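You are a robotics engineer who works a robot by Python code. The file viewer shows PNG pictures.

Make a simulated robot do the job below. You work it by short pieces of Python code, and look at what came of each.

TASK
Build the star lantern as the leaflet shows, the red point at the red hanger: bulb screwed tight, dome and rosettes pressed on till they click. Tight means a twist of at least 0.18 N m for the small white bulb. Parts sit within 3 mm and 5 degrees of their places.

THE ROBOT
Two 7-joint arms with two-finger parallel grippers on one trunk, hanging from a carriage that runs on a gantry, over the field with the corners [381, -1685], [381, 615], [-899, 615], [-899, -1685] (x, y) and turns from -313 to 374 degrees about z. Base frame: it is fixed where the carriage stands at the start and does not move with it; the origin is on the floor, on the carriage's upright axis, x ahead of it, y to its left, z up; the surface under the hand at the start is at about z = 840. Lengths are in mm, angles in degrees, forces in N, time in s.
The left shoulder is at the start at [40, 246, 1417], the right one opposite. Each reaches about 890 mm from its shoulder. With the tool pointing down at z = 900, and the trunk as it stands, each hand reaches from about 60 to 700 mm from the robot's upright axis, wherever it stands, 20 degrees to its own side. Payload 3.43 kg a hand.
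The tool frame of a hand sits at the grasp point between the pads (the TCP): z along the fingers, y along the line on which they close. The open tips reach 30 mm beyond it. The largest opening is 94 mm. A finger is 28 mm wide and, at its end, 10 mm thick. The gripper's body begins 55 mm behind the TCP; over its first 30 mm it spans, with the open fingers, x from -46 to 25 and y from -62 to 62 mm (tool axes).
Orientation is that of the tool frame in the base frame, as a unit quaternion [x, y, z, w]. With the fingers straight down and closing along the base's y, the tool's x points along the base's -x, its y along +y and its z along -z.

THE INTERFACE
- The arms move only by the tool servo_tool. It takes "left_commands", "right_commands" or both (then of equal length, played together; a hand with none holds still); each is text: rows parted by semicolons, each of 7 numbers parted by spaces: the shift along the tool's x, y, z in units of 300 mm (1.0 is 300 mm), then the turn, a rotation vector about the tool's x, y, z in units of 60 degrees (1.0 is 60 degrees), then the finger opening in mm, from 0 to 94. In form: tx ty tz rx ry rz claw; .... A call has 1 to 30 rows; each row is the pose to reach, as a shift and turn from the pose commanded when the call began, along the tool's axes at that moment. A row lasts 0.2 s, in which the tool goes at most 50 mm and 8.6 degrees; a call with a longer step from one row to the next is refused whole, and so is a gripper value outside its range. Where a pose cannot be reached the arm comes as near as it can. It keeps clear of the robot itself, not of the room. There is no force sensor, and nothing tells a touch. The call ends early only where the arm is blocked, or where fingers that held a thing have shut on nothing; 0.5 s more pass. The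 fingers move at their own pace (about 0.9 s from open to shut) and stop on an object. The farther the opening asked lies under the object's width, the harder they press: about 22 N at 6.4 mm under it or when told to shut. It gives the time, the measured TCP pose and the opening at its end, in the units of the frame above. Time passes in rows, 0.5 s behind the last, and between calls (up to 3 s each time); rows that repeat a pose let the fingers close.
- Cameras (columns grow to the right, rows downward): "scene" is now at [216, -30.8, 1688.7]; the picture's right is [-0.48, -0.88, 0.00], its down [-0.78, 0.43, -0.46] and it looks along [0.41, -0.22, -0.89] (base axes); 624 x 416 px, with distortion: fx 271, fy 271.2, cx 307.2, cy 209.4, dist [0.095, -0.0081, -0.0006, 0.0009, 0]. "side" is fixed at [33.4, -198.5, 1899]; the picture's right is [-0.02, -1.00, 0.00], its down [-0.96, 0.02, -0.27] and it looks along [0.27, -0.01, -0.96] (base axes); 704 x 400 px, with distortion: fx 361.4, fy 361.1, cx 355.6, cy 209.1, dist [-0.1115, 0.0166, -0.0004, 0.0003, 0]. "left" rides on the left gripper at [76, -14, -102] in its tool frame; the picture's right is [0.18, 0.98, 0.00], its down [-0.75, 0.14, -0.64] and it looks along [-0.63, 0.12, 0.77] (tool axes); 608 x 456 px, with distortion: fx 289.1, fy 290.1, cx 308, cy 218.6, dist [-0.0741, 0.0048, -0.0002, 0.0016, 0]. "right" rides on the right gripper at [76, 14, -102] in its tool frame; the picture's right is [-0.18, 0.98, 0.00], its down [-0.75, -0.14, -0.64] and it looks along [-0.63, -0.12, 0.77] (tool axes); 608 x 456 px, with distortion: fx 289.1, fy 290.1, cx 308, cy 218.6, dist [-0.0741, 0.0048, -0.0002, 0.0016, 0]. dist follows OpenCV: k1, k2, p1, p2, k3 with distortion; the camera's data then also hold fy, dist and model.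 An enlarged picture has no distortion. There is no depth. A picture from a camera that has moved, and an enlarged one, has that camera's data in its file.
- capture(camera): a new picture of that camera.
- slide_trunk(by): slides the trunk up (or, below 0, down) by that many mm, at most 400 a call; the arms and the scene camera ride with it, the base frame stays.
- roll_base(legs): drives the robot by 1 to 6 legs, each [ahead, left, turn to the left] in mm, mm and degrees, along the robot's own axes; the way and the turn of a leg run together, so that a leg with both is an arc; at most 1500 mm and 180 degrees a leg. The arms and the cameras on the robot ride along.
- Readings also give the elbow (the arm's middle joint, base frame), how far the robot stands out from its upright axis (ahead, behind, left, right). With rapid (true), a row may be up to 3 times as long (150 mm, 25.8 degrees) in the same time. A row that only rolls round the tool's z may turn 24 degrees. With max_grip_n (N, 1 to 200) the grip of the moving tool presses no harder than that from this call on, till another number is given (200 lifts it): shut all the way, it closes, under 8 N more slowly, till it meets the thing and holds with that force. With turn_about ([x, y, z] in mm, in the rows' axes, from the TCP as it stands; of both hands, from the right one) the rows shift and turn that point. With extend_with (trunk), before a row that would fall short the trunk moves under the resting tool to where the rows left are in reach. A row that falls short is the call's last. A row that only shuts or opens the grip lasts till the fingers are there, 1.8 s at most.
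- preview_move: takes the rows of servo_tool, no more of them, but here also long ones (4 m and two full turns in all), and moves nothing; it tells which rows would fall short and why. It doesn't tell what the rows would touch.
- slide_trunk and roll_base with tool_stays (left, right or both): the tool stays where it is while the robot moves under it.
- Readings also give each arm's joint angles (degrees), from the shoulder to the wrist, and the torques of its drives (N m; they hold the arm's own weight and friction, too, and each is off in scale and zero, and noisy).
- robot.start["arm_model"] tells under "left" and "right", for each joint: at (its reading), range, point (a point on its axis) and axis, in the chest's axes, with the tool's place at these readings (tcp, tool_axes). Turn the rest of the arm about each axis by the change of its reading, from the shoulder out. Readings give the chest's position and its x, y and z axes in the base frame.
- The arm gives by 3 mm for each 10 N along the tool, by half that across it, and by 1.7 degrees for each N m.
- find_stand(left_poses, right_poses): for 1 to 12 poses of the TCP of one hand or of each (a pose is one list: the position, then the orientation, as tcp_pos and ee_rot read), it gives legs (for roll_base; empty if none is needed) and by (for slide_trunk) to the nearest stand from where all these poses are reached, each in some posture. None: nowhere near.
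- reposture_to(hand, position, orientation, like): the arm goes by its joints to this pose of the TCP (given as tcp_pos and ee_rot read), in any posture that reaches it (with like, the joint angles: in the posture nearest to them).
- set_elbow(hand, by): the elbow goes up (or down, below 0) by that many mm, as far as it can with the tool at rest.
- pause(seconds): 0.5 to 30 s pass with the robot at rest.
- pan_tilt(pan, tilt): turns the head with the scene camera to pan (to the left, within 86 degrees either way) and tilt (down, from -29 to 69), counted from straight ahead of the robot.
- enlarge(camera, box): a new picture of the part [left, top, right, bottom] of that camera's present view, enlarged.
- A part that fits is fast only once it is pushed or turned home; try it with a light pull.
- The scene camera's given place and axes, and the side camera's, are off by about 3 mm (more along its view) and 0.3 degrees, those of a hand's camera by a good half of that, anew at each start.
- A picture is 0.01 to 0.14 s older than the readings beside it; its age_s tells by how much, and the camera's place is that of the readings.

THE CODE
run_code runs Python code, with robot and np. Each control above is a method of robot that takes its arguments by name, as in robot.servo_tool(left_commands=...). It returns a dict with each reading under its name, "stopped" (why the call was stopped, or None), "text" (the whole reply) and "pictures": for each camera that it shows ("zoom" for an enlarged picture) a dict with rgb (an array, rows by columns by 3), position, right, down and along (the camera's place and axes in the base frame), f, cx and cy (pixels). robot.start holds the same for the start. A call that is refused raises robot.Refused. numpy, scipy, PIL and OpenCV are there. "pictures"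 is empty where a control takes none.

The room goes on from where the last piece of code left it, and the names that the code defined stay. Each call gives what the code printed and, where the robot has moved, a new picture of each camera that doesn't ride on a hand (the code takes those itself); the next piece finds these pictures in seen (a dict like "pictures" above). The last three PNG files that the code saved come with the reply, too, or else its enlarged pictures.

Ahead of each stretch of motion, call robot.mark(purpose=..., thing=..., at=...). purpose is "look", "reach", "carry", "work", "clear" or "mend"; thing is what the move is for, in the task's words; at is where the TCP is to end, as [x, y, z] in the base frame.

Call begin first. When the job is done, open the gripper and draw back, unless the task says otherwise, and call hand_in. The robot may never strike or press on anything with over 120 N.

Request:
begin()

```text
The code runs in /workdir/runs/start0.
time_s: 0.0
left_tcp_pos: [392.0, -11.7, 1195.5]
left_ee_rot: [0.0, 1.0, 0.0, 0.0]
left_finger_gap: 94.1
left_joint angles: [121.5, 5.2, -115.7, 109.7, -58.6, 22.4, -166.4]
left_joint torques: [17.81, 2.79, 6.63, -2.59, 0.0, 0.2, 0.1]
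left_elbow: [336.3, 249.1, 1583.0]
right_tcp_pos: [335.6, -410.8, 1157.8]
right_ee_rot: [0.0, 1.0, 0.0, 0.001]
right_finger_gap: 93.7
right_joint angles: [-21.1, 109.8, 11.0, 128.9, -69.8, 7.4, 135.9]
right_joint torques: [8.28, 10.73, 7.8, -2.68, 0.29, -0.13, -0.07]
right_elbow: [112.0, -564.4, 1516.8]
trunk travel left (down, up): [-730.0, 51.0]
robot x, y, heading: [2.7, -0.3, -0.0]
stands out: [439.0, 94.0, 324.0, 645.0]
chest position: [0.7, -0.1, 1415.9]
chest axes: [[1.0, 0.0, 0.0], [0.0, 1.0, 0.0], [0.0, 0.0, 1.0]]
head pan, tilt: [-28.8, 62.3]
at 0 s; pictures: scene, side
```

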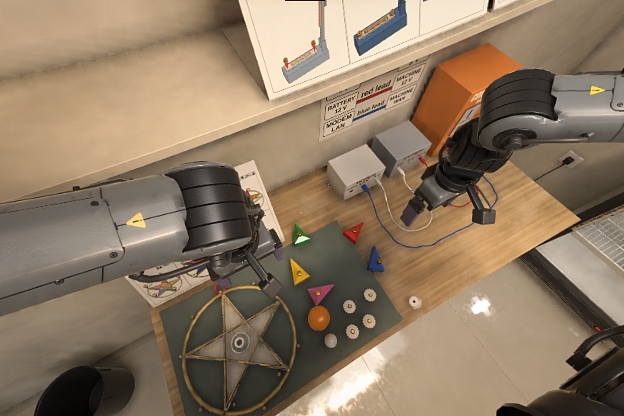

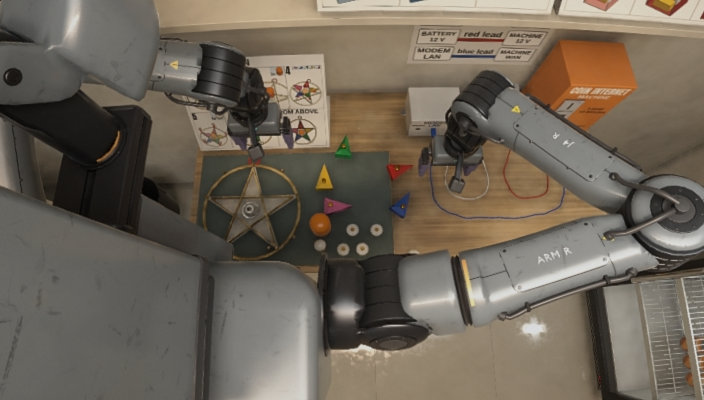

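```python
from PIL import Image
import cv2
print(robot.start.keys())
print(robot.start['arm_model'])
def save(p,name):
    Image.fromarray(p['rgb']).save(name)
r=robot.capture(camera='left'); pl=r['pictures']['left']; save(pl,'l.png')
print({k:v for k,v in pl.items() if k!='rgb'})
r=robot.capture(camera='right'); pr=r['pictures']['right']; save(pr,'r.png')
r=robot.enlarge(camera='side',box=[180,40,340,160]); save(r['pictures']['zoom'],'z.png')
print({k:v for k,v in r['pictures']['zoom'].items() if k!='rgb'}, r['pictures']['zoom']['rgb'].shape)
```

```text
dict_keys(['stopped', 'text', 'time_s', 'left_tcp_pos', 'left_ee_rot', 'left_finger_gap', 'left_joint angles', 'left_joint torques', 'left_elbow', 'right_tcp_pos', 'right_ee_rot', 'right_finger_gap', 'right_joint angles', 'right_joint torques', 'right_elbow', 'trunk travel left (down, up)', 'robot x, y, heading', 'stands out', 'chest position', 'chest axes', 'head pan, tilt', 'pictures', 'arm_model'])
{'left': {'at': [121.5, 5.21, -115.66, 109.66, -58.57, 22.37, -166.44], 'range': [[-66.0, 170.0], [-23.0, 147.0], [-147.0, 147.0], [2.0, 144.0], [-84.0, 84.0], [-115.0, 115.0], [-172.0, 172.0]], 'point': [[40.0, 173.2, 0.0], [40.0, 246.2, 0.0], [126.3, 255.4, 52.9], [336.9, 248.9, 166.1], [363.1, -5.8, 41.4], [392.0, -12.8, -30.9], [392.0, -12.7, -85.9]], 'axis': [[0.0, -1.0, 0.0], [-0.5225, 0.0, 0.8526], [-0.8491, -0.0907, -0.5204], [0.4375, 0.4312, -0.7891], [-0.8992, 0.2166, -0.3802], [0.234, 0.9722, 0.0003], [0.0002, -0.0004, 1.0]], 'slides': [False, False, False, False, False, False, False], 'tcp': [391.9, -12.7, -220.9], 'tool_axes': [[-1.0, -0.0004, 0.0002], [-0.0004, 1.0, 0.0004], [-0.0002, 0.0004, -1.0]]}, 'right': {'at': [-21.12, 109.82, 11.05, 128.94, -69.76, 7.43, 135.87], 'range': [[-66.0, 170.0], [-23.0, 147.0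], [-147.0, 147.0], [2.0, 144.0], [-84.0, 84.0], [-115.0, 115.0], [-172.0, 172.0]], 'point': [[40.0, -173.2, 0.0], [40.0, -246.2, 0.0], [52.4, -341.8, 32.2], [112.0, -562.9, 101.4], [328.4, -402.8, 8.3], [335.7, -409.9, -69.2], [335.7, -409.9, -124.2]], 'axis': [[0.0, -1.0, 0.0], [-0.9328, 0.0, 0.3603], [0.1221, -0.9408, 0.3163], [0.1539, 0.3327, 0.9304], [0.7112, -0.691, 0.1295], [0.6968, 0.7173, 0.0001], [0.0001, 0.0, -1.0]], 'slides': [False, False, False, False, False, False, False], 'tcp': [335.7, -409.9, -259.2], 'tool_axes': [[-1.0, 0.0007, -0.0001], [0.0007, 1.0, 0.0], [0.0001, 0.0, -1.0]]}}
{'position': array([ 316.2,  -27.1, 1298.2]), 'right': array([-1.839e-01,  9.829e-01, -4.000e-04]), 'down': array([0.7535, 0.1412, 0.6422]), 'along': array([ 0.6313,  0.1179, -0.7666]), 'f': 289.1, 'cx': 308.0, 'cy': 218.6, 'fy': 290.1, 'dist': array([-0.0741,  0.0048, -0.0002,  0.0016,  0.    ]), 'model': 'radial', 'age_s': 0.067}
{'position': array([  33.4, -198.5, 1899. ]), 'right': array([-0.0216, -0.9998,  0.    ]), 'down': array([-0.9624,  0.0208, -0.271 ]), 'along': array([ 0.2709, -0.0059, -0.9626]), 'f': 1110.2, 'cx': 660.5, 'cy': 548.1, 'age_s': 0.09} (397, 704, 3)
at 0 s; pictures: l.png, r.png, z.png
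```

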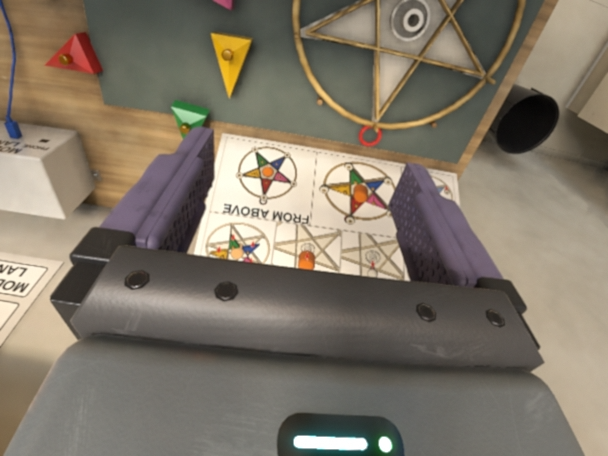

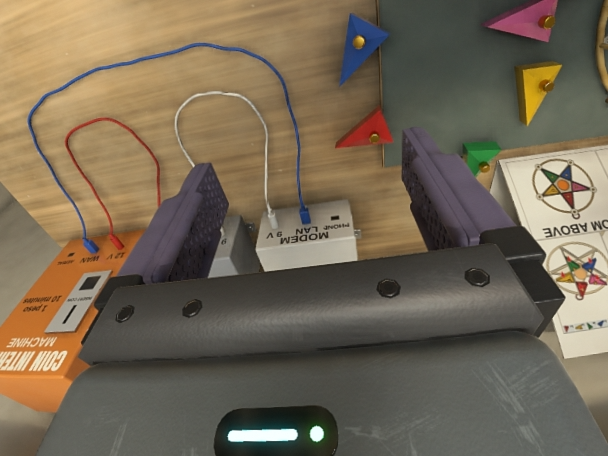

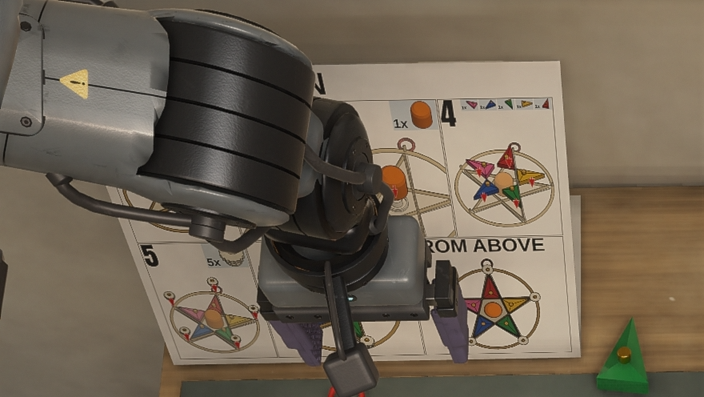

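```python
def zoom(cam,box,name,rot=False):
    r=robot.enlarge(camera=cam,box=box); p=r['pictures']['zoom']
    im=p['rgb']
    if rot: im=im[::-1,::-1]
    Image.fromarray(im).save(name); return p
zoom('left',[195,125,465,290],'a.png',True)
zoom('side',[270,60,335,150],'b.png')
zoom('side',[185,95,255,155],'c.png')
```

```text
at 0 s; pictures: a.png, b.png, c.png
```

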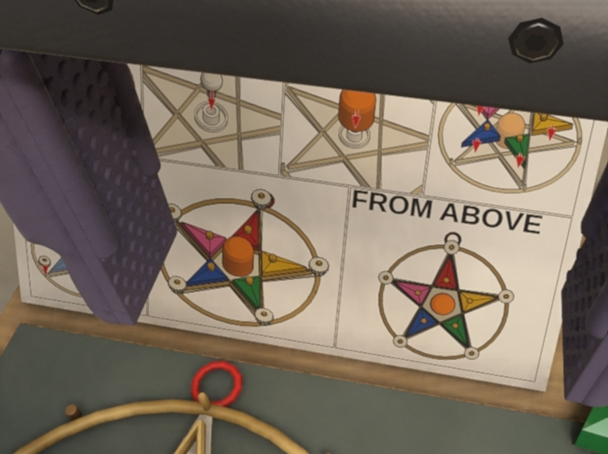

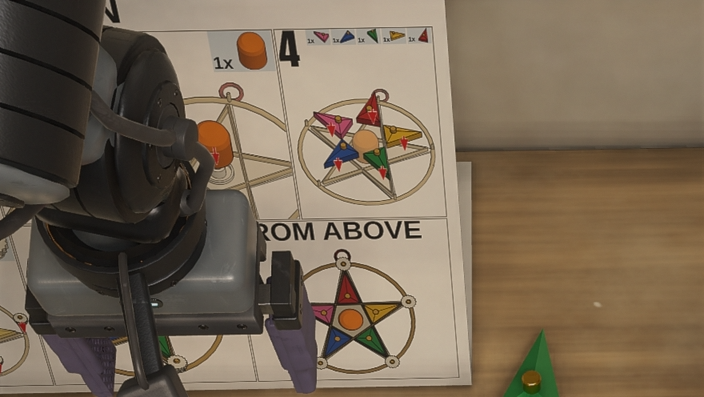

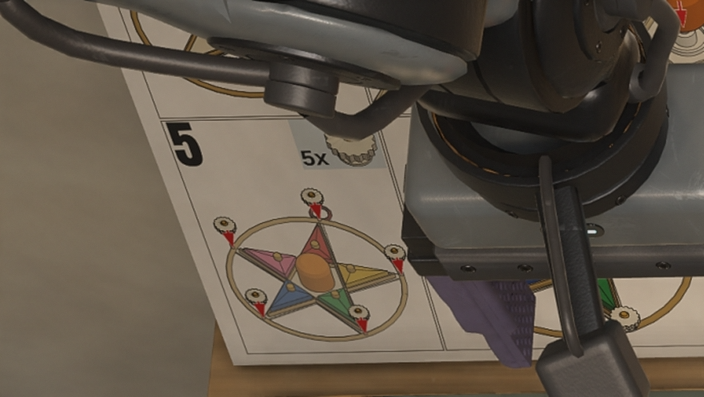

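```python
zs1=zoom('side',[195,150,315,265],'a.png')
zs2=zoom('side',[300,130,420,265],'b.png')
zc1=zoom('scene',[280,215,430,355],'c.png')
```

```text
at 0 s; pictures: a.png, b.png, c.png
```

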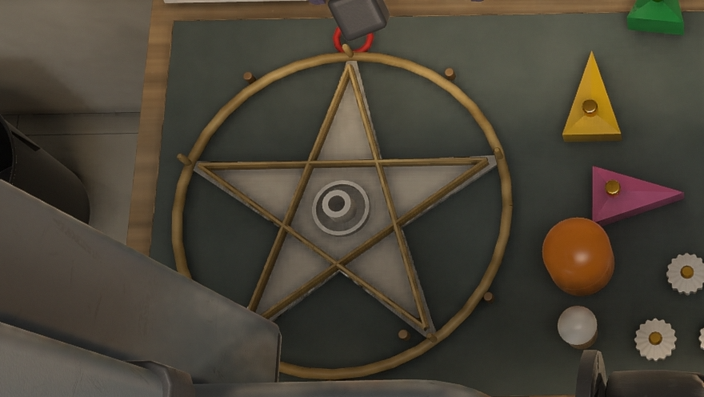

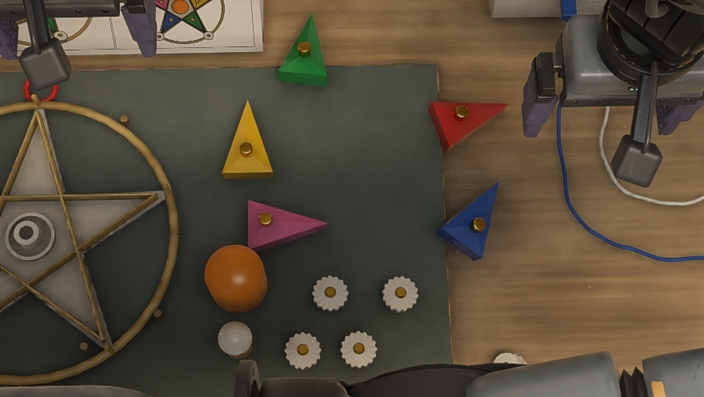

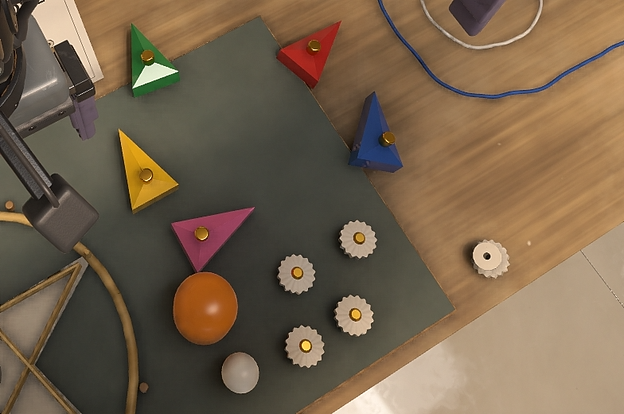

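```python
z1=zoom('scene',[395,285,435,320],'a.png')
z2=zoom('scene',[300,285,385,355],'b.png')
z3=zoom('scene',[120,150,300,320],'c.png')
```

```text
at 0 s; pictures: a.png, b.png, c.png
```

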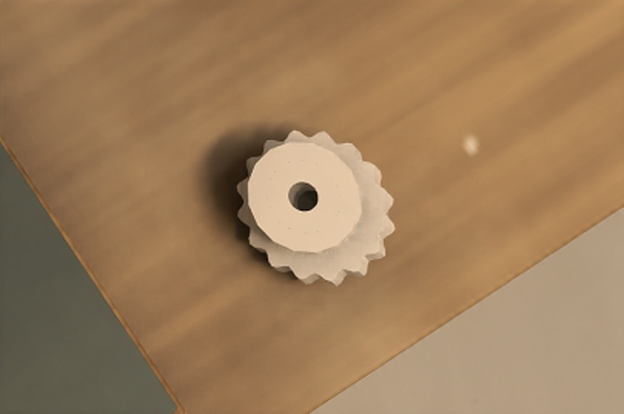

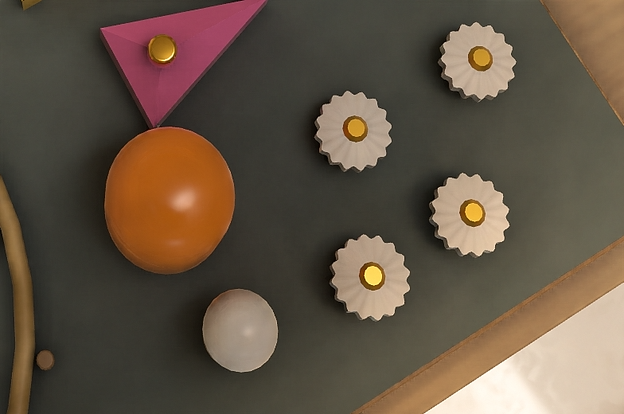

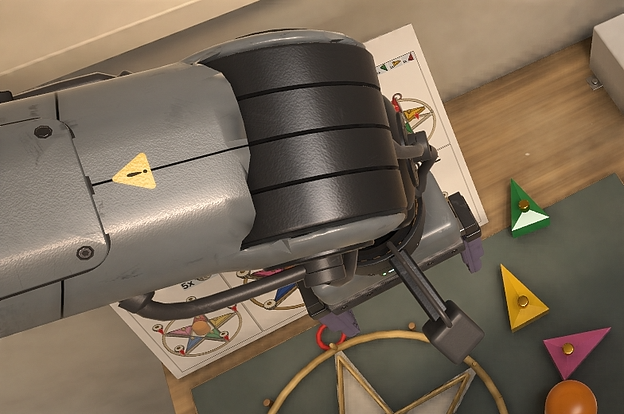

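```python
z4=zoom('scene',[170,275,310,416],'a.png')
z5=zoom('scene',[215,320,265,365],'b.png')
z6=zoom('left',[280,0,540,160],'c.png')
```

```text
at 0 s; pictures: a.png, b.png, c.png
```

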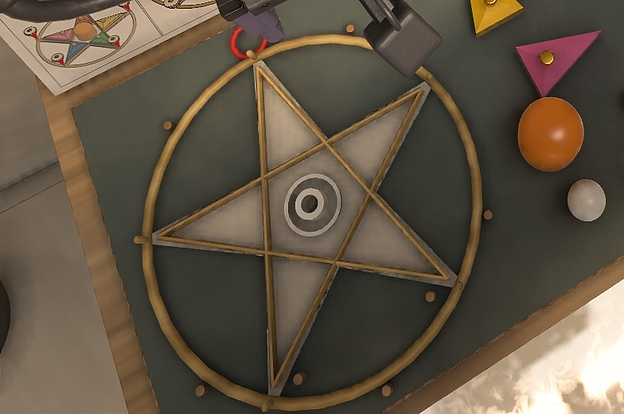

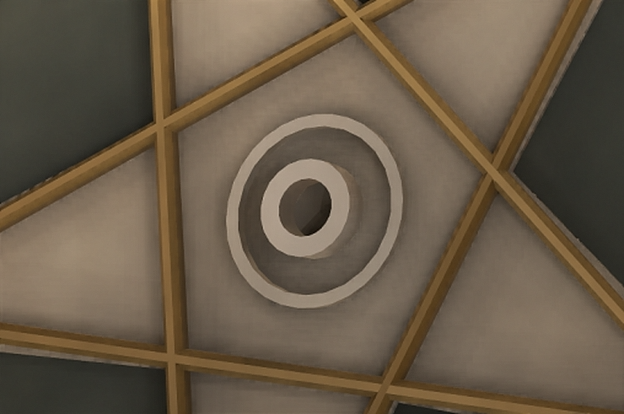

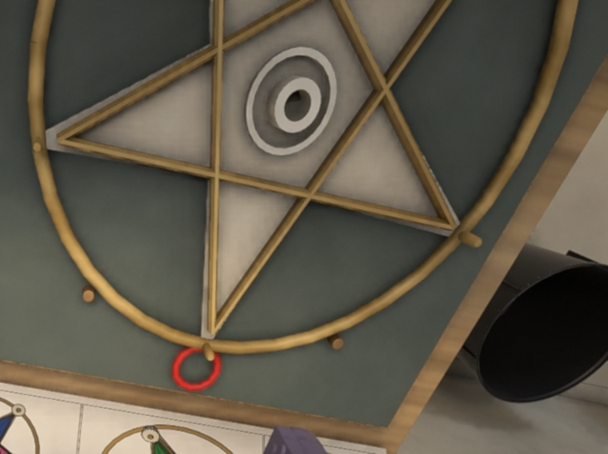

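```python
from scipy.spatial.transform import Rotation as Rot
from scipy.optimize import least_squares
from PIL import ImageDraw
np.set_printoptions(precision=2,suppress=True,linewidth=160)
def camR(p):
    M=np.array([p['right'],p['down'],p['along']],float).T
    U,_,Vt=np.linalg.svd(M); return U@Vt
def K(p): return np.array([[p['f'],0,p['cx']],[0,p.get('fy',p['f']),p['cy']],[0,0,1.]])
def ray(p,u,v):
    if p.get('dist') is not None:
        xy=cv2.undistortPoints(np.array([[[u,v]]],float),K(p),np.array(p['dist'],float))[0,0]
    else: xy=[(u-p['cx'])/p['f'],(v-p['cy'])/p.get('fy',p['f'])]
    d=camR(p)@np.array([xy[0],xy[1],1.]); return np.array(p['position'],float),d/np.linalg.norm(d)
def onz(p,u,v,z):
    o,d=ray(p,u,v); return o+d*(z-o[2])/d[2]
def proj(p,X):
    X=np.atleast_2d(np.array(X,float)); c=(X-np.array(p['position']))@camR(p)
    dist=np.array(p['dist'],float) if p.get('dist') is not None else np.zeros(5)
    uv=cv2.projectPoints(c,np.zeros(3),np.zeros(3),K(p),dist)[0][:,0]
    return uv if len(uv)>1 else uv[0]
def tri(obs):
    A=np.zeros((3,3));b=np.zeros(3);rs=[ray(*o) for o in obs]
    for o,d in rs:
        M=np.eye(3)-np.outer(d,d);A+=M;b+=M@o
    X=np.linalg.solve(A,b)
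    return X,np.array([np.linalg.norm(np.cross(X-o,d)) for o,d in rs])
SZ={'scene':(624,416),'side':(704,400),'left':(608,456),'right':(608,456)}
def cap(cam): return robot.capture(camera=cam)['pictures'][cam]
def zat(cam,X,k=6,name=None,full=None):
    p=full or cap(cam); u,v=proj(p,X); W,H=SZ[cam]; w,h=W/k/2,H/k/2
    u=min(max(u,w),W-w);v=min(max(v,h),H-h)
    z=robot.enlarge(camera=cam,box=[int(round(u-w)),int(round(v-h)),int(round(u+w)),int(round(v+h))])['pictures']['zoom']
    if name: save(z,name)
    return z
def crop(p,c,half,name,s=4,marks=None,lines=None,grid=10):
    # upscaled crop with pixel ticks; c=(u,v) centre
    hw,hh=(half,half) if np.isscalar(half) else half
    u0=int(round(c[0]-hw));v0=int(round(c[1]-hh))
    im=Image.fromarray(p['rgb']).crop((u0,v0,u0+2*hw,v0+2*hh)).resize((2*hw*s,2*hh*s),Image.BICUBIC)
    d=ImageDraw.Draw(im); T=lambda u,v:((u-u0+.5)*s,(v-v0+.5)*s)
    for u in range((u0//grid+1)*grid,u0+2*hw,grid):
        x,_=T(u,0); d.line([x,0,x,6],fill='cyan')
        if u%(2*grid)==0:d.text((x-8,7),str(u),fill='cyan')
    for v in range((v0//grid+1)*grid,v0+2*hh,grid):
        _,y=T(0,v); d.line([0,y,6,y],fill='cyan')
        if v%(2*grid)==0:d.text((8,y-5),str(v),fill='cyan')
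    if marks is not None:
        for u,v in np.atleast_2d(marks):
            x,y=T(u,v); d.line([x-4,y,x+4,y],fill='lime'); d.line([x,y-4,x,y+4],fill='lime')
    for L in (lines or []):
        d.line([T(*q) for q in L],fill='lime')
    if name: im.save(name)
    return im
def sheet(ims,name,cols=2):
    w=max(i.width for i in ims);h=max(i.height for i in ims);rows=(len(ims)+cols-1)//cols
    S=Image.new('RGB',(w*cols,h*rows))
    for k,i in enumerate(ims): S.paste(i,((k%cols)*w,(k//cols)*h))
    S.save(name)
sc0=cap('scene');sd0=cap('side')
print('socket top',tri([(zs1,336,204),(z5,305,208),(z6,296,104)]))
print('collar',tri([(zs1,341,208),(z5,315,211),(z6,292,101)]))
print('bulb',tri([(zs2,235,337),(z2,240,331)]))
print('dome',tri([(zs2,235,276),(z2,170,205)]))
for n,a,b in [('ro1',(330,292),(355,128)),('ro2',(400,292),(481,57)),('ro3',(303,350),(372,275)),('ro4',(358,348),(473,212))]:
    print(n,tri([(zs2,*a),(z2,*b)]))
for n,a,b in [('green',(304,47),(147,56)),('yellow',(246,148),(146,175)),('pink',(265,218),(202,234)),('red',(462,110),(315,45)),('blue',(479,224),(389,137))]:
    print(n,tri([(zs2,*a),(zc1,*b)]))
print('flip',onz(z1,303,197,860))
print('matcorner',tri([(zs2,437,65),(zc1,259,16)]))
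```

```text
socket top (array([325.71, 108.65, 881.12]), array([1.09, 3.23, 4.3 ]))
collar (array([324.99, 108.14, 871.  ]), array([0.45, 3.34, 3.61]))
bulb (array([ 215.11, -100.83,  884.73]), array([0.65, 0.65]))
dome (array([ 275.12, -100.1 ,  886.09]), array([1.52, 1.52]))
ro1 (array([ 262.91, -194.58,  864.52]), array([0.06, 0.06]))
ro2 (array([ 260.93, -264.8 ,  867.12]), array([0.19, 0.19]))
ro3 (array([ 205.26, -166.82,  862.71]), array([0.27, 0.27]))
ro4 (array([ 205.25, -221.3 ,  868.05]), array([0.34, 0.34]))
green (array([ 524.94, -171.76,  878.08]), array([0.99, 0.99]))
yellow (array([ 412.02, -110.8 ,  880.33]), array([0.68, 0.68]))
pink (array([ 335.18, -130.5 ,  885.24]), array([0.56, 0.56]))
red (array([ 449.26, -335.16,  879.16]), array([0.98, 0.98]))
blue (array([ 328.58, -347.24,  871.82]), array([0.01, 0.01]))
flip [ 187.52 -365.01  860.  ]
matcorner (array([ 525.57, -317.75,  826.51]), array([0.27, 0.27]))
at 0 s; pictures: none, as the robot has not moved
```

```python
print({k:v for k,v in pr.items() if k!='rgb'})
print(robot.start['text'])
a=zat('side',[235,-110,870],8,'a.png',sd0)
b=zat('right',[430,-110,860],4,'b.png',pr)
c=zat('left',[449,-335,860],6,'c.png',pl)
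print(a['f'],b['f'],c['f'])
```

```text
{'position': array([ 259.3, -396.3, 1260.6]), 'right': array([ 0.19,  0.98, -0.  ]), 'down': array([ 0.75, -0.14,  0.64]), 'along': array([ 0.63, -0.12, -0.77]), 'f': 289.1, 'cx': 308.0, 'cy': 218.6, 'fy': 290.1, 'dist': array([-0.07,  0.  , -0.  ,  0.  ,  0.  ]), 'model': 'radial', 'age_s': 0.095}
time_s: 0.0
left_tcp_pos: [392.0, -11.7, 1195.5]
left_ee_rot: [0.0, 1.0, 0.0, 0.0]
left_finger_gap: 94.1
left_joint angles: [121.5, 5.2, -115.7, 109.7, -58.6, 22.4, -166.4]
left_joint torques: [17.81, 2.79, 6.63, -2.59, 0.0, 0.2, 0.1]
left_elbow: [336.3, 249.1, 1583.0]
right_tcp_pos: [335.6, -410.8, 1157.8]
right_ee_rot: [0.0, 1.0, 0.0, 0.001]
right_finger_gap: 93.7
right_joint angles: [-21.1, 109.8, 11.0, 128.9, -69.8, 7.4, 135.9]
right_joint torques: [8.28, 10.73, 7.8, -2.68, 0.29, -0.13, -0.07]
right_elbow: [112.0, -564.4, 1516.8]
trunk travel left (down, up): [-730.0, 51.0]
robot x, y, heading: [2.7, -0.3, -0.0]
stands out: [439.0, 94.0, 324.0, 645.0]
chest position: [0.7, -0.1, 1415.9]
chest axes: [[1.0, 0.0, 0.0], [0.0, 1.0, 0.0], [0.0, 0.0, 1.0]]
head pan, tilt: [-28.8, 62.3]
2841.8 936.3 1337.4
at 0 s; pictures: a.png, b.png, c.png
```

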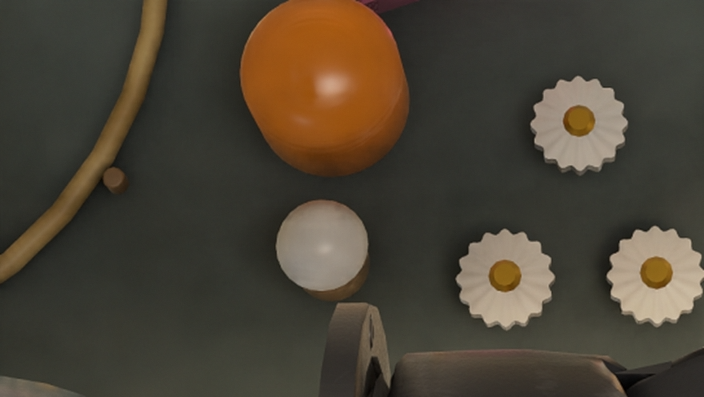

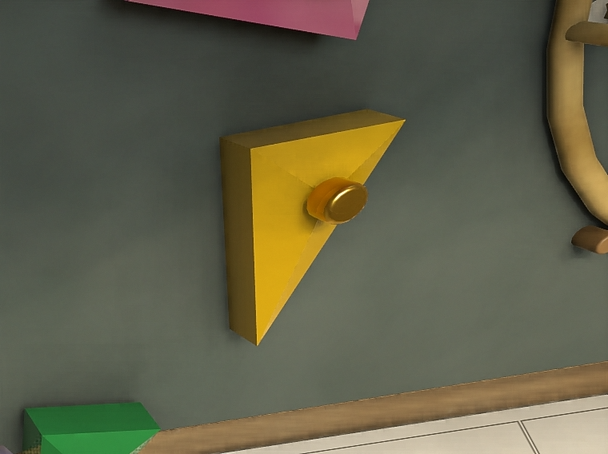

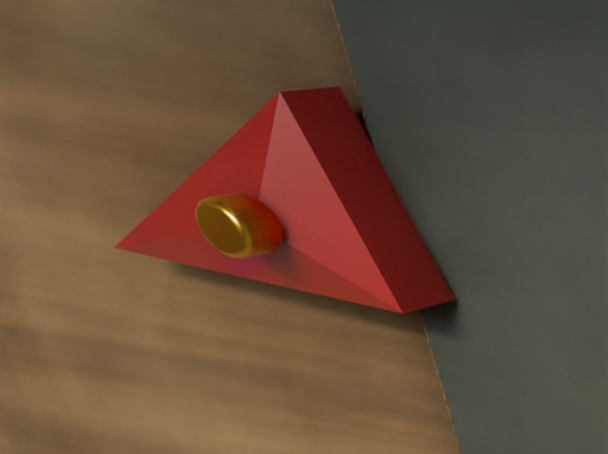

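```python
import time
def mosaic(cam,k=3,box=None,name=None):
    W,H=SZ[cam]; box=box or [0,0,W,H]
    box=[max(0,box[0]),max(0,box[1]),min(W,box[2]),min(H,box[3])]
    w,h=W/k,H/k
    nx=max(1,int(np.ceil((box[2]-box[0]-w)/(w*.88)))+1); ny=max(1,int(np.ceil((box[3]-box[1]-h)/(h*.88)))+1)
    us=np.linspace(box[0],box[2]-w,nx) if nx>1 else [min(max(0,(box[0]+box[2]-w)/2),W-w)]
    vs=np.linspace(box[1],box[3]-h,ny) if ny>1 else [min(max(0,(box[1]+box[3]-h)/2),H-h)]
    T=[robot.enlarge(camera=cam,box=[int(u),int(v),int(u+w),int(v+h)])['pictures']['zoom'] for v in vs for u in us]
    f=float(np.median([t['f'] for t in T]))
    x0=min(-t['cx']/t['f'] for t in T);x1=max((t['rgb'].shape[1]-t['cx'])/t['f'] for t in T)
    y0=min(-t['cy']/t['f'] for t in T);y1=max((t['rgb'].shape[0]-t['cy'])/t['f'] for t in T)
    cx,cy=-x0*f,-y0*f; Wm,Hm=int((x1-x0)*f),int((y1-y0)*f)
    acc=np.zeros((Hm,Wm,3),np.float32);ws=np.zeros((Hm,Wm),np.float32)
    for t in T:
        s=f/t['f'];M=np.array([[s,0,cx-s*t['cx']],[0,s,cy-s*t['cy']]])
        hh,ww=t['rgb'].shape[:2]
        wt=np.minimum.outer(np.minimum(np.arange(hh),np.arange(hh)[::-1]),np.minimum(np.arange(ww),np.arange(ww)[::-1])).astype(np.float32)**2
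        wt=cv2.warpAffine(wt,M,(Wm,Hm)); acc+=cv2.warpAffine(t['rgb'].astype(np.float32),M,(Wm,Hm),flags=cv2.INTER_CUBIC,borderMode=cv2.BORDER_REPLICATE)*wt[...,None]; ws+=wt
    p={k_:T[0][k_] for k_ in('position','right','down','along')}
    p.update(f=f,cx=cx,cy=cy,cam=cam,rgb=np.clip(acc/np.maximum(ws,1e-6)[...,None],0,255).astype(np.uint8))
    if name: save(p,name)
    return p
t=time.time()
ML0=mosaic('left',4,[20,0,560,170],'a.png'); print(time.time()-t, ML0['rgb'].shape)
MR0=mosaic('right',4,[320,0,608,200],'b.png'); print(time.time()-t, MR0['rgb'].shape)
```

```text
7.020956039428711 (724, 2171, 3)
11.76485013961792 (817, 1165, 3)
at 0 s; pictures: b.png
```

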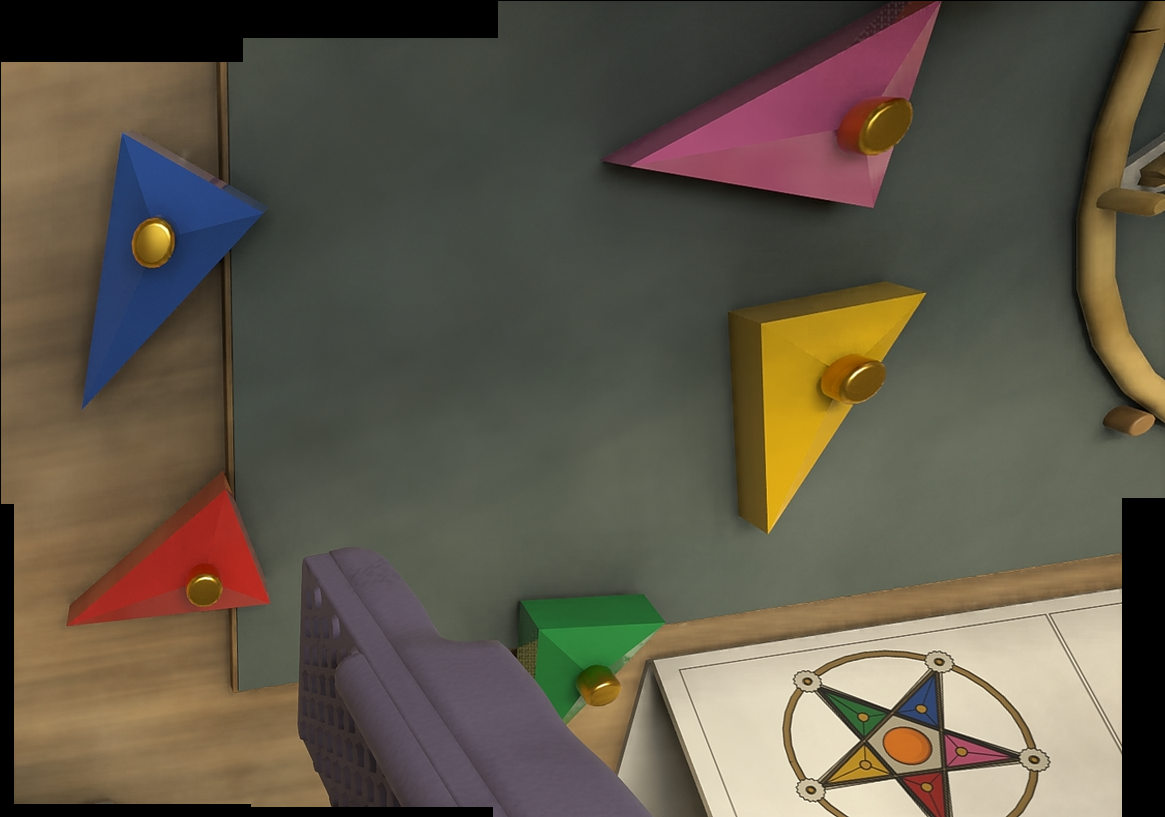

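```python
MS0=mosaic('side',6,[190,120,430,275],'ms0.png')
MC0=mosaic('scene',6,[170,210,435,416],'mc0.png')
save(ML0,'ml0.png')
print(MS0['rgb'].shape,MC0['rgb'].shape)
```

```text
(938, 1446, 3) (1205, 1588, 3)
at 0 s; pictures: ms0.png, mc0.png
```

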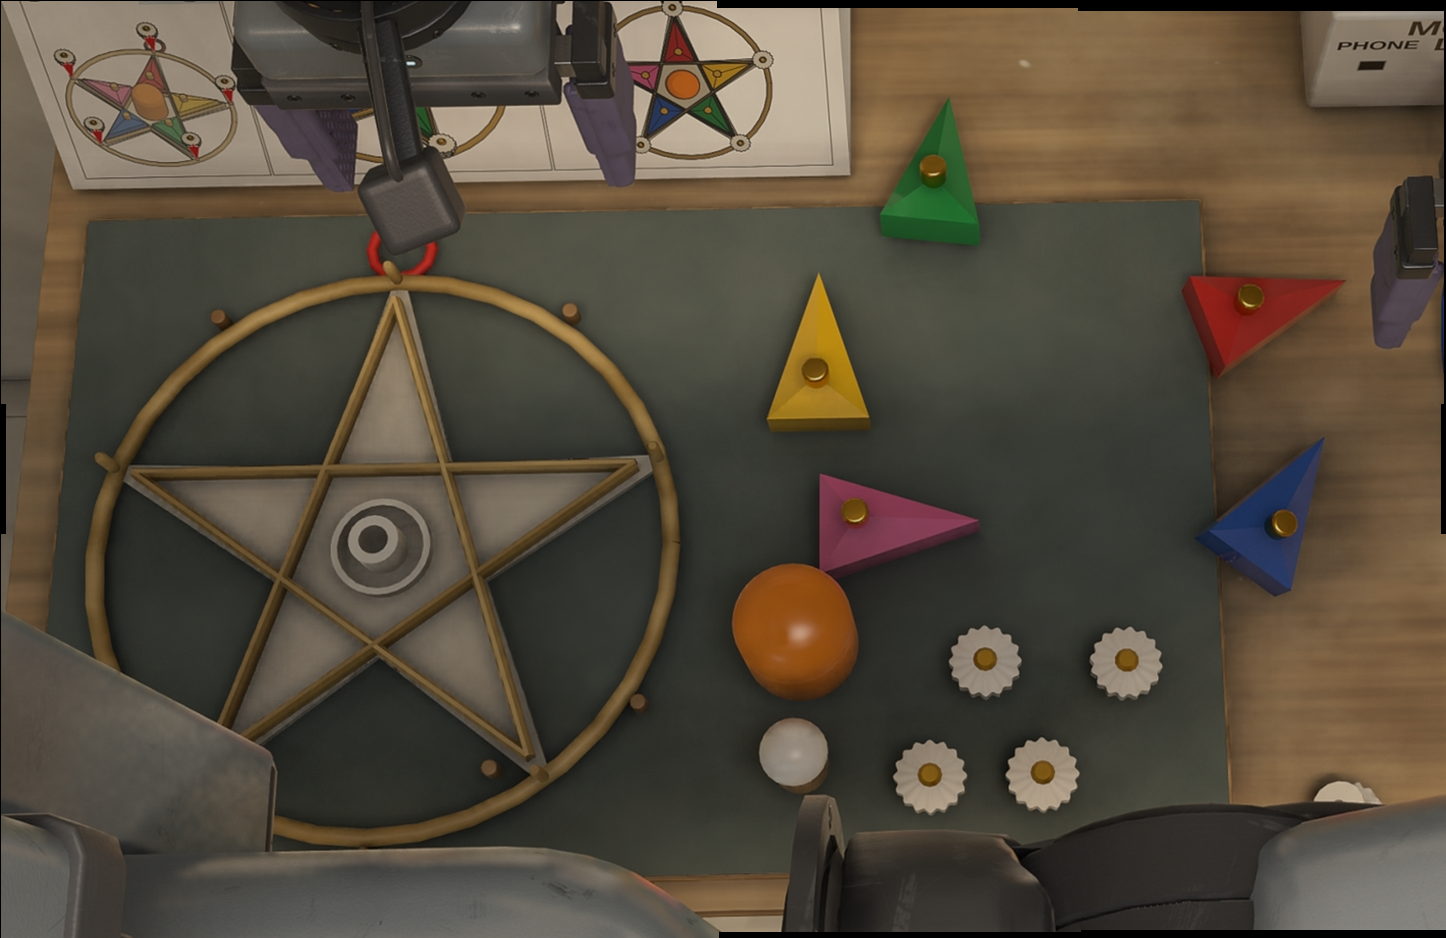

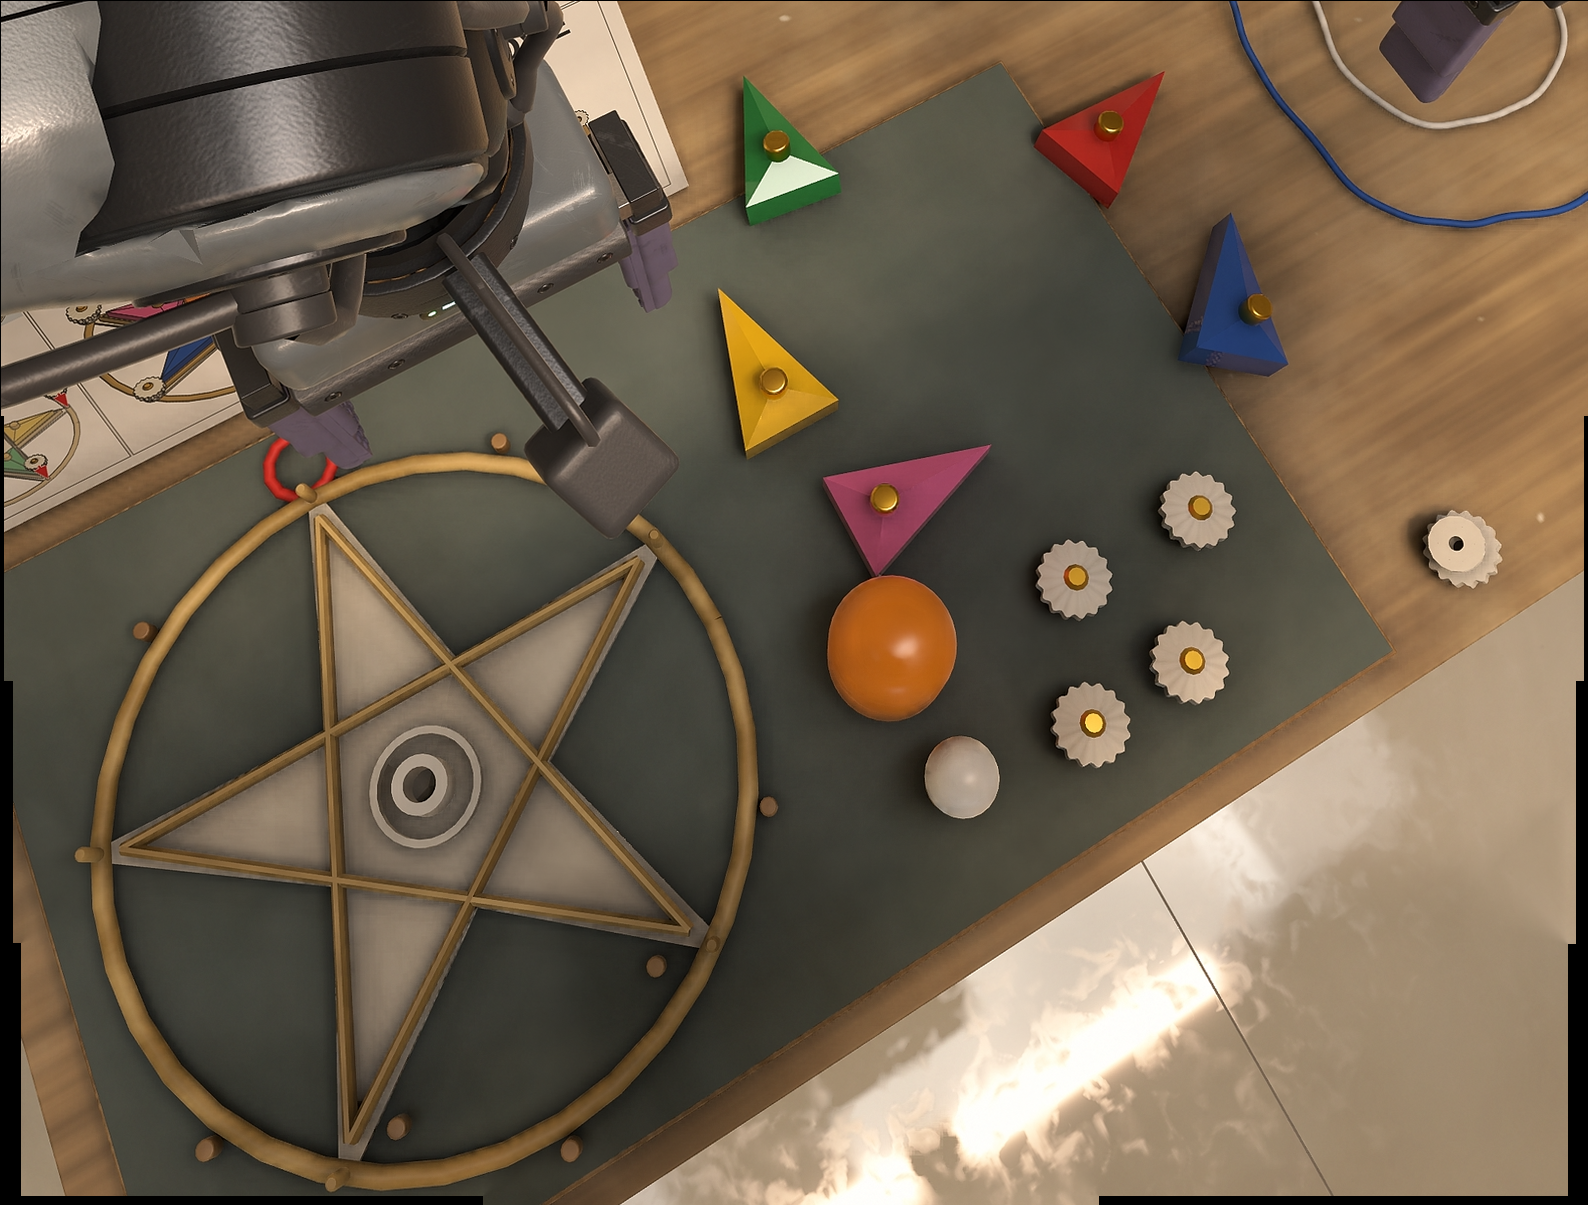

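View /workdir/runs/start0/a.png

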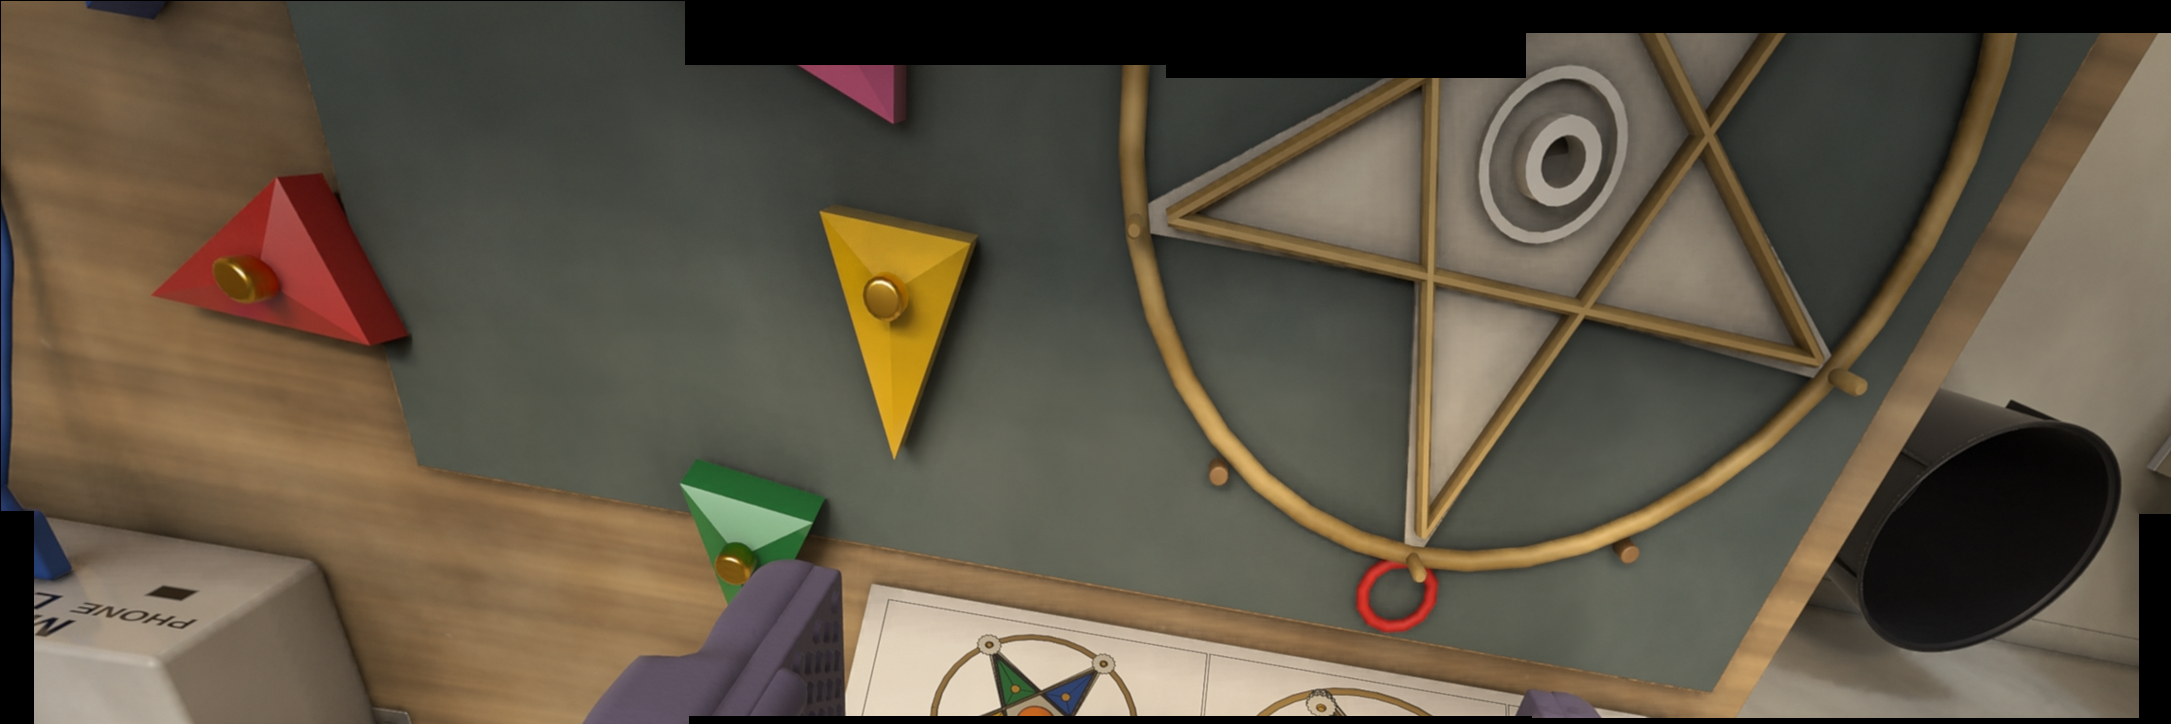

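```python
V={'S0':MS0,'C0':MC0,'L0':ML0,'R0':MR0}
OBS={
'S0':dict(yT=(819,273),yA=(767,421),yB=(869,418),yK=(815,368),pT=(979,520),pA=(820,474),pK=(854,510),rT=(1345,281),rA=(1190,277),rB=(1224,368),rK=(1251,295),bT=(1324,437),bA=(1207,538),bB=(1291,590),bK=(1285,522),gT=(948,97),gA=(881,213),gB=(979,223),gK=(933,166),mFR=(1200,200),mFL=(88,222),sock=(372,540),col=(380,546),c1=(445,467),c2=(327,469),c3=(282,579),c4=(376,647),c5=(477,577),pegR=(390,268),pegY=(655,447),pegP=(101,458),pegG=(538,771),p1=(570,311),p2=(218,317),p3=(638,702),p4=(489,768),ro1=(985,657),ro2=(1127,659),ro3=(929,773),ro4=(1043,771),bulb=(793.5,752)),
'C0':dict(yT=(719,289),yA=(747,452),yB=(838,399),yK=(773,379),pT=(991,445),pA=(823,479),pB=(877,574),pK=(884,497),rT=(1164,71),rA=(1041,131),rB=(1116,192),rK=(1111,121),bT=(1231,213),bA=(1187,346),bB=(1287,363),bK=(1260,306),gT=(744,76),gA=(746,208),gB=(838,174),gK=(776,141),mFR=(1000,62),sock=(419,784),col=(425,786),c1=(451,664),c2=(330,733),c3=(336,880),c4=(473,899),c5=(542,762),pegR=(303,490),pegY=(654,535),pegP=(82,855),pegG=(711,944),pegB=(333,1183),p1=(499,440),p2=(141,631),p3=(768,806),p4=(655,966),ro1=(1076,576),ro2=(1201,507),ro3=(1093,722),ro4=(1193,660),bulb=(962,777)),
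'L0':dict(yT=(894,460),yB=(820,211),yA=(973,244),yK=(883,298),pA=(893,124),rT=(152,294),rA=(369,345),rB=(277,178),rK=(231,279),gB=(680,484),gA=(813,523),gK=(733,568),mFR=(419,464),mFL=(1712,691),sock=(1563,160),col=(1553,154),c1=(1430,275),c2=(1582,311),c3=(1709,134),pegY=(1134,230),pegR=(1418,574),pegP=(1858,387),p1=(1218,475),p2=(1629,553)),
'R0':dict(yT=(768,533),yB=(762,323),yA=(926,293),yK=(863,381),pT=(631,166),pA=(874,207),pB=(941,2),pK=(887,125),bT=(83,408),bA=(263,212),bB=(122,134),bK=(153,243),rT=(67,625),rA=(269,602),rB=(226,486),rK=(204,591),gB=(539,629),gA=(665,622),gK=(601,691),mFR=(239,690),p1=(1138,421))}
CAL={c:np.zeros(6) for c in SZ}
def corr(p,d=None,e=None):
    d=CAL[p['cam']] if d is None else d
    if e is not None: d=d+e
    R=camR(p); q=dict(p); q['position']=np.array(p['position'])+R@d[:3]
    R2=R@Rot.from_rotvec(np.radians(d[3:])).as_matrix(); q['right'],q['down'],q['along']=R2.T; return q
def pj(p,X):
    c=(np.atleast_2d(X)-p['position'])@np.array([p['right'],p['down'],p['along']]).T
    return c[:,:2]/c[:,2:]*p['f']+[p['cx'],p['cy']]
PT={};VE={}
def BA(verbose=True,extra=None):
    names=sorted({n for o in OBS.values() for n in o if sum(n in q for q in OBS.values())>1})
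    cams=list(SZ);vs=list(OBS)
    X0=np.array([tri([(corr(V[v]),*OBS[v][n]) for v in vs if n in OBS[v]])[0] for n in names])
    idx={v:[i for i,n in enumerate(names) if n in OBS[v]] for v in vs}
    uv={v:np.array([OBS[v][names[i]] for i in idx[v]],float) for v in vs}
    pri={'scene':[3,3,5,.3,.3,.3],'side':[3,3,5,.3,.3,.3],'left':[1.7,1.7,2.7,.17,.17,.17],'right':[1.7,1.7,2.7,.17,.17,.17]}
    nc=24;nv=6*len(vs)
    def res(x,det=False):
        C=x[:nc].reshape(4,6);E=x[nc:nc+nv].reshape(-1,6);X=x[nc+nv:].reshape(-1,3);r=[];D={}
        for j,v in enumerate(vs):
            q=corr(V[v],C[cams.index(V[v]['cam'])],E[j]); e=pj(q,X[idx[v]])-uv[v]; D[v]=e; r.append(e.ravel()/1.2)
            r.append(E[j]/(np.array([.3,.3,.3,.04,.04,.04]) if V[v]['cam']!='side' else 1e-3))
        for i,c in enumerate(cams): r.append(C[i]/pri[c])
        if extra: r.append(extra(dict(zip(cams,C)),dict(zip(names,X))))
        return D if det else np.concatenate(r)
    s=least_squares(res,np.r_[np.concatenate([CAL[c] for c in cams]),np.zeros(nv),X0.ravel()],loss='soft_l1',f_scale=2,x_scale='jac')
    sd=np.sqrt(np.diag(np.linalg.inv(s.jac.T@s.jac)))
    for i,c in enumerate(cams):
        CAL[c]=s.x[6*i:6*i+6]; print(c,CAL[c],'+-',sd[6*i:6*i+6])
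    D=res(s.x,True)
    for j,v in enumerate(vs):
        VE[v]=s.x[nc+6*j:nc+6*j+6]; e=np.linalg.norm(D[v],axis=1)
        print(v,'rms %.2f'%np.sqrt((e**2).mean()),VE[v],[(names[idx[v][k]],round(e[k],1)) for k in np.where(e>3)[0]])
    for i,n in enumerate(names):
        PT[n]=s.x[nc+nv+3*i:nc+nv+3*i+3]
        if verbose is True or (verbose and n in verbose): print(n,PT[n],sd[nc+nv+3*i:nc+nv+3*i+3])
def cv_(v): return corr(V[v],None,VE.get(v))
BA()
```

```text
scene [ 1.86  0.23 -5.56  0.08  0.39  0.06] +- [2.34 2.21 2.46 0.16 0.17 0.13]
side [ 0.56 -0.02 -0.93 -0.13  0.13 -0.02] +- [2.26 2.4  3.4  0.14 0.13 0.12]
left [-0.44 -0.06  1.07 -0.05 -0.01  0.11] +- [1.43 1.35 1.97 0.15 0.14 0.12]
right [ 0.99 -0.05  0.6   0.01  0.09 -0.11] +- [1.57 1.37 1.95 0.15 0.15 0.12]
S0 rms 1.18 [ 0. -0. -0. -0.  0. -0.] [('bA', np.float64(5.6))]
C0 rms 1.25 [ 0.02  0.   -0.02  0.    0.01  0.  ] [('bA', np.float64(4.8))]
L0 rms 0.90 [-0.01 -0.    0.01 -0.   -0.    0.01] []
R0 rms 0.87 [ 0.03 -0.    0.01  0.    0.   -0.01] []
bA [ 321.96 -310.11  869.72] [1.78 1.63 3.84]
bB [ 293.31 -352.87  862.05] [1.74 1.72 3.76]
bK [ 321.1  -348.3   888.13] [1.77 1.68 3.6 ]
bT [ 373.34 -374.59  863.62] [1.98 1.81 3.97]
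bulb [ 210.14 -105.03  894.38] [1.69 1.59 4.5 ]
c1 [366.29  76.63 865.99] [1.99 2.23 4.68]
c2 [366.86 137.19 864.63] [2.02 2.55 4.54]
c3 [308.87 155.95 866.37] [1.85 2.54 4.05]
c4 [272.81 106.19 865.27] [1.89 2.42 5.43]
c5 [307.84  56.89 866.38] [1.98 2.18 5.49]
col [324.07 106.2  868.  ] [1.86 2.33 4.24]
gA [ 496.62 -147.57  877.33] [2.29 1.56 3.47]
gB [ 489.52 -199.03  878.71] [2.25 1.53 3.43]
gK [ 515.31 -176.09  893.21] [2.35 1.54 3.37]
gT [ 567.83 -183.83  868.44] [3.32 1.68 5.58]
mFL [512.17 277.52 851.84] [3.2  3.98 5.89]
mFR [ 512.02 -317.32  852.94] [2.42 1.73 3.7 ]
p1 [450.89  15.3  864.3 ] [2.19 1.96 3.71]
p2 [451.59 199.44 862.78] [2.5  3.02 4.96]
p3 [242.39 -24.87 863.48] [1.77 1.82 4.96]
p4 [211.04  47.62 863.18] [1.78 2.1  5.03]
pA [ 356.02 -115.98  874.1 ] [1.81 1.56 3.38]
pB [ 304.72 -116.74  874.8 ] [1.73 1.63 3.43]
pK [ 329.92 -134.69  894.64] [1.75 1.54 3.28]
pT [ 329.93 -196.06  874.13] [1.76 1.52 3.41]
pegG [206.9   21.58 873.73] [1.75 1.98 4.93]
pegP [370.3  246.61 878.93] [2.05 3.05 4.08]
pegR [471.73 106.93 877.17] [2.82 2.59 5.76]
pegY [370.86 -32.35 876.82] [1.93 1.74 4.32]
rA [ 459.02 -308.33  874.93] [2.16 1.65 3.49]
rB [ 409.66 -324.27  872.65] [2.   1.67 3.49]
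rK [ 440.25 -337.26  892.83] [2.09 1.69 3.38]
rT [ 459.86 -391.25  862.77] [2.23 1.91 3.68]
ro1 [ 257.34 -197.57  881.9 ] [1.74 1.56 4.59]
ro2 [ 254.8  -267.23  882.17] [1.75 1.66 4.53]
ro3 [ 200.59 -169.52  882.86] [1.69 1.55 4.5 ]
ro4 [ 200.32 -224.5   882.09] [1.7  1.59 4.48]
sock [324.78 107.02 877.92] [1.84 2.31 4.12]
yA [385.83 -88.52 873.07] [1.9  1.62 3.44]
yB [ 385.59 -141.05  874.15] [1.89 1.53 3.38]
yK [ 404.52 -115.13  894.66] [1.93 1.54 3.28]
yT [ 465.64 -115.23  874.05] [2.17 1.59 3.48]
at 0 s; pictures: none, as the robot has not moved
```

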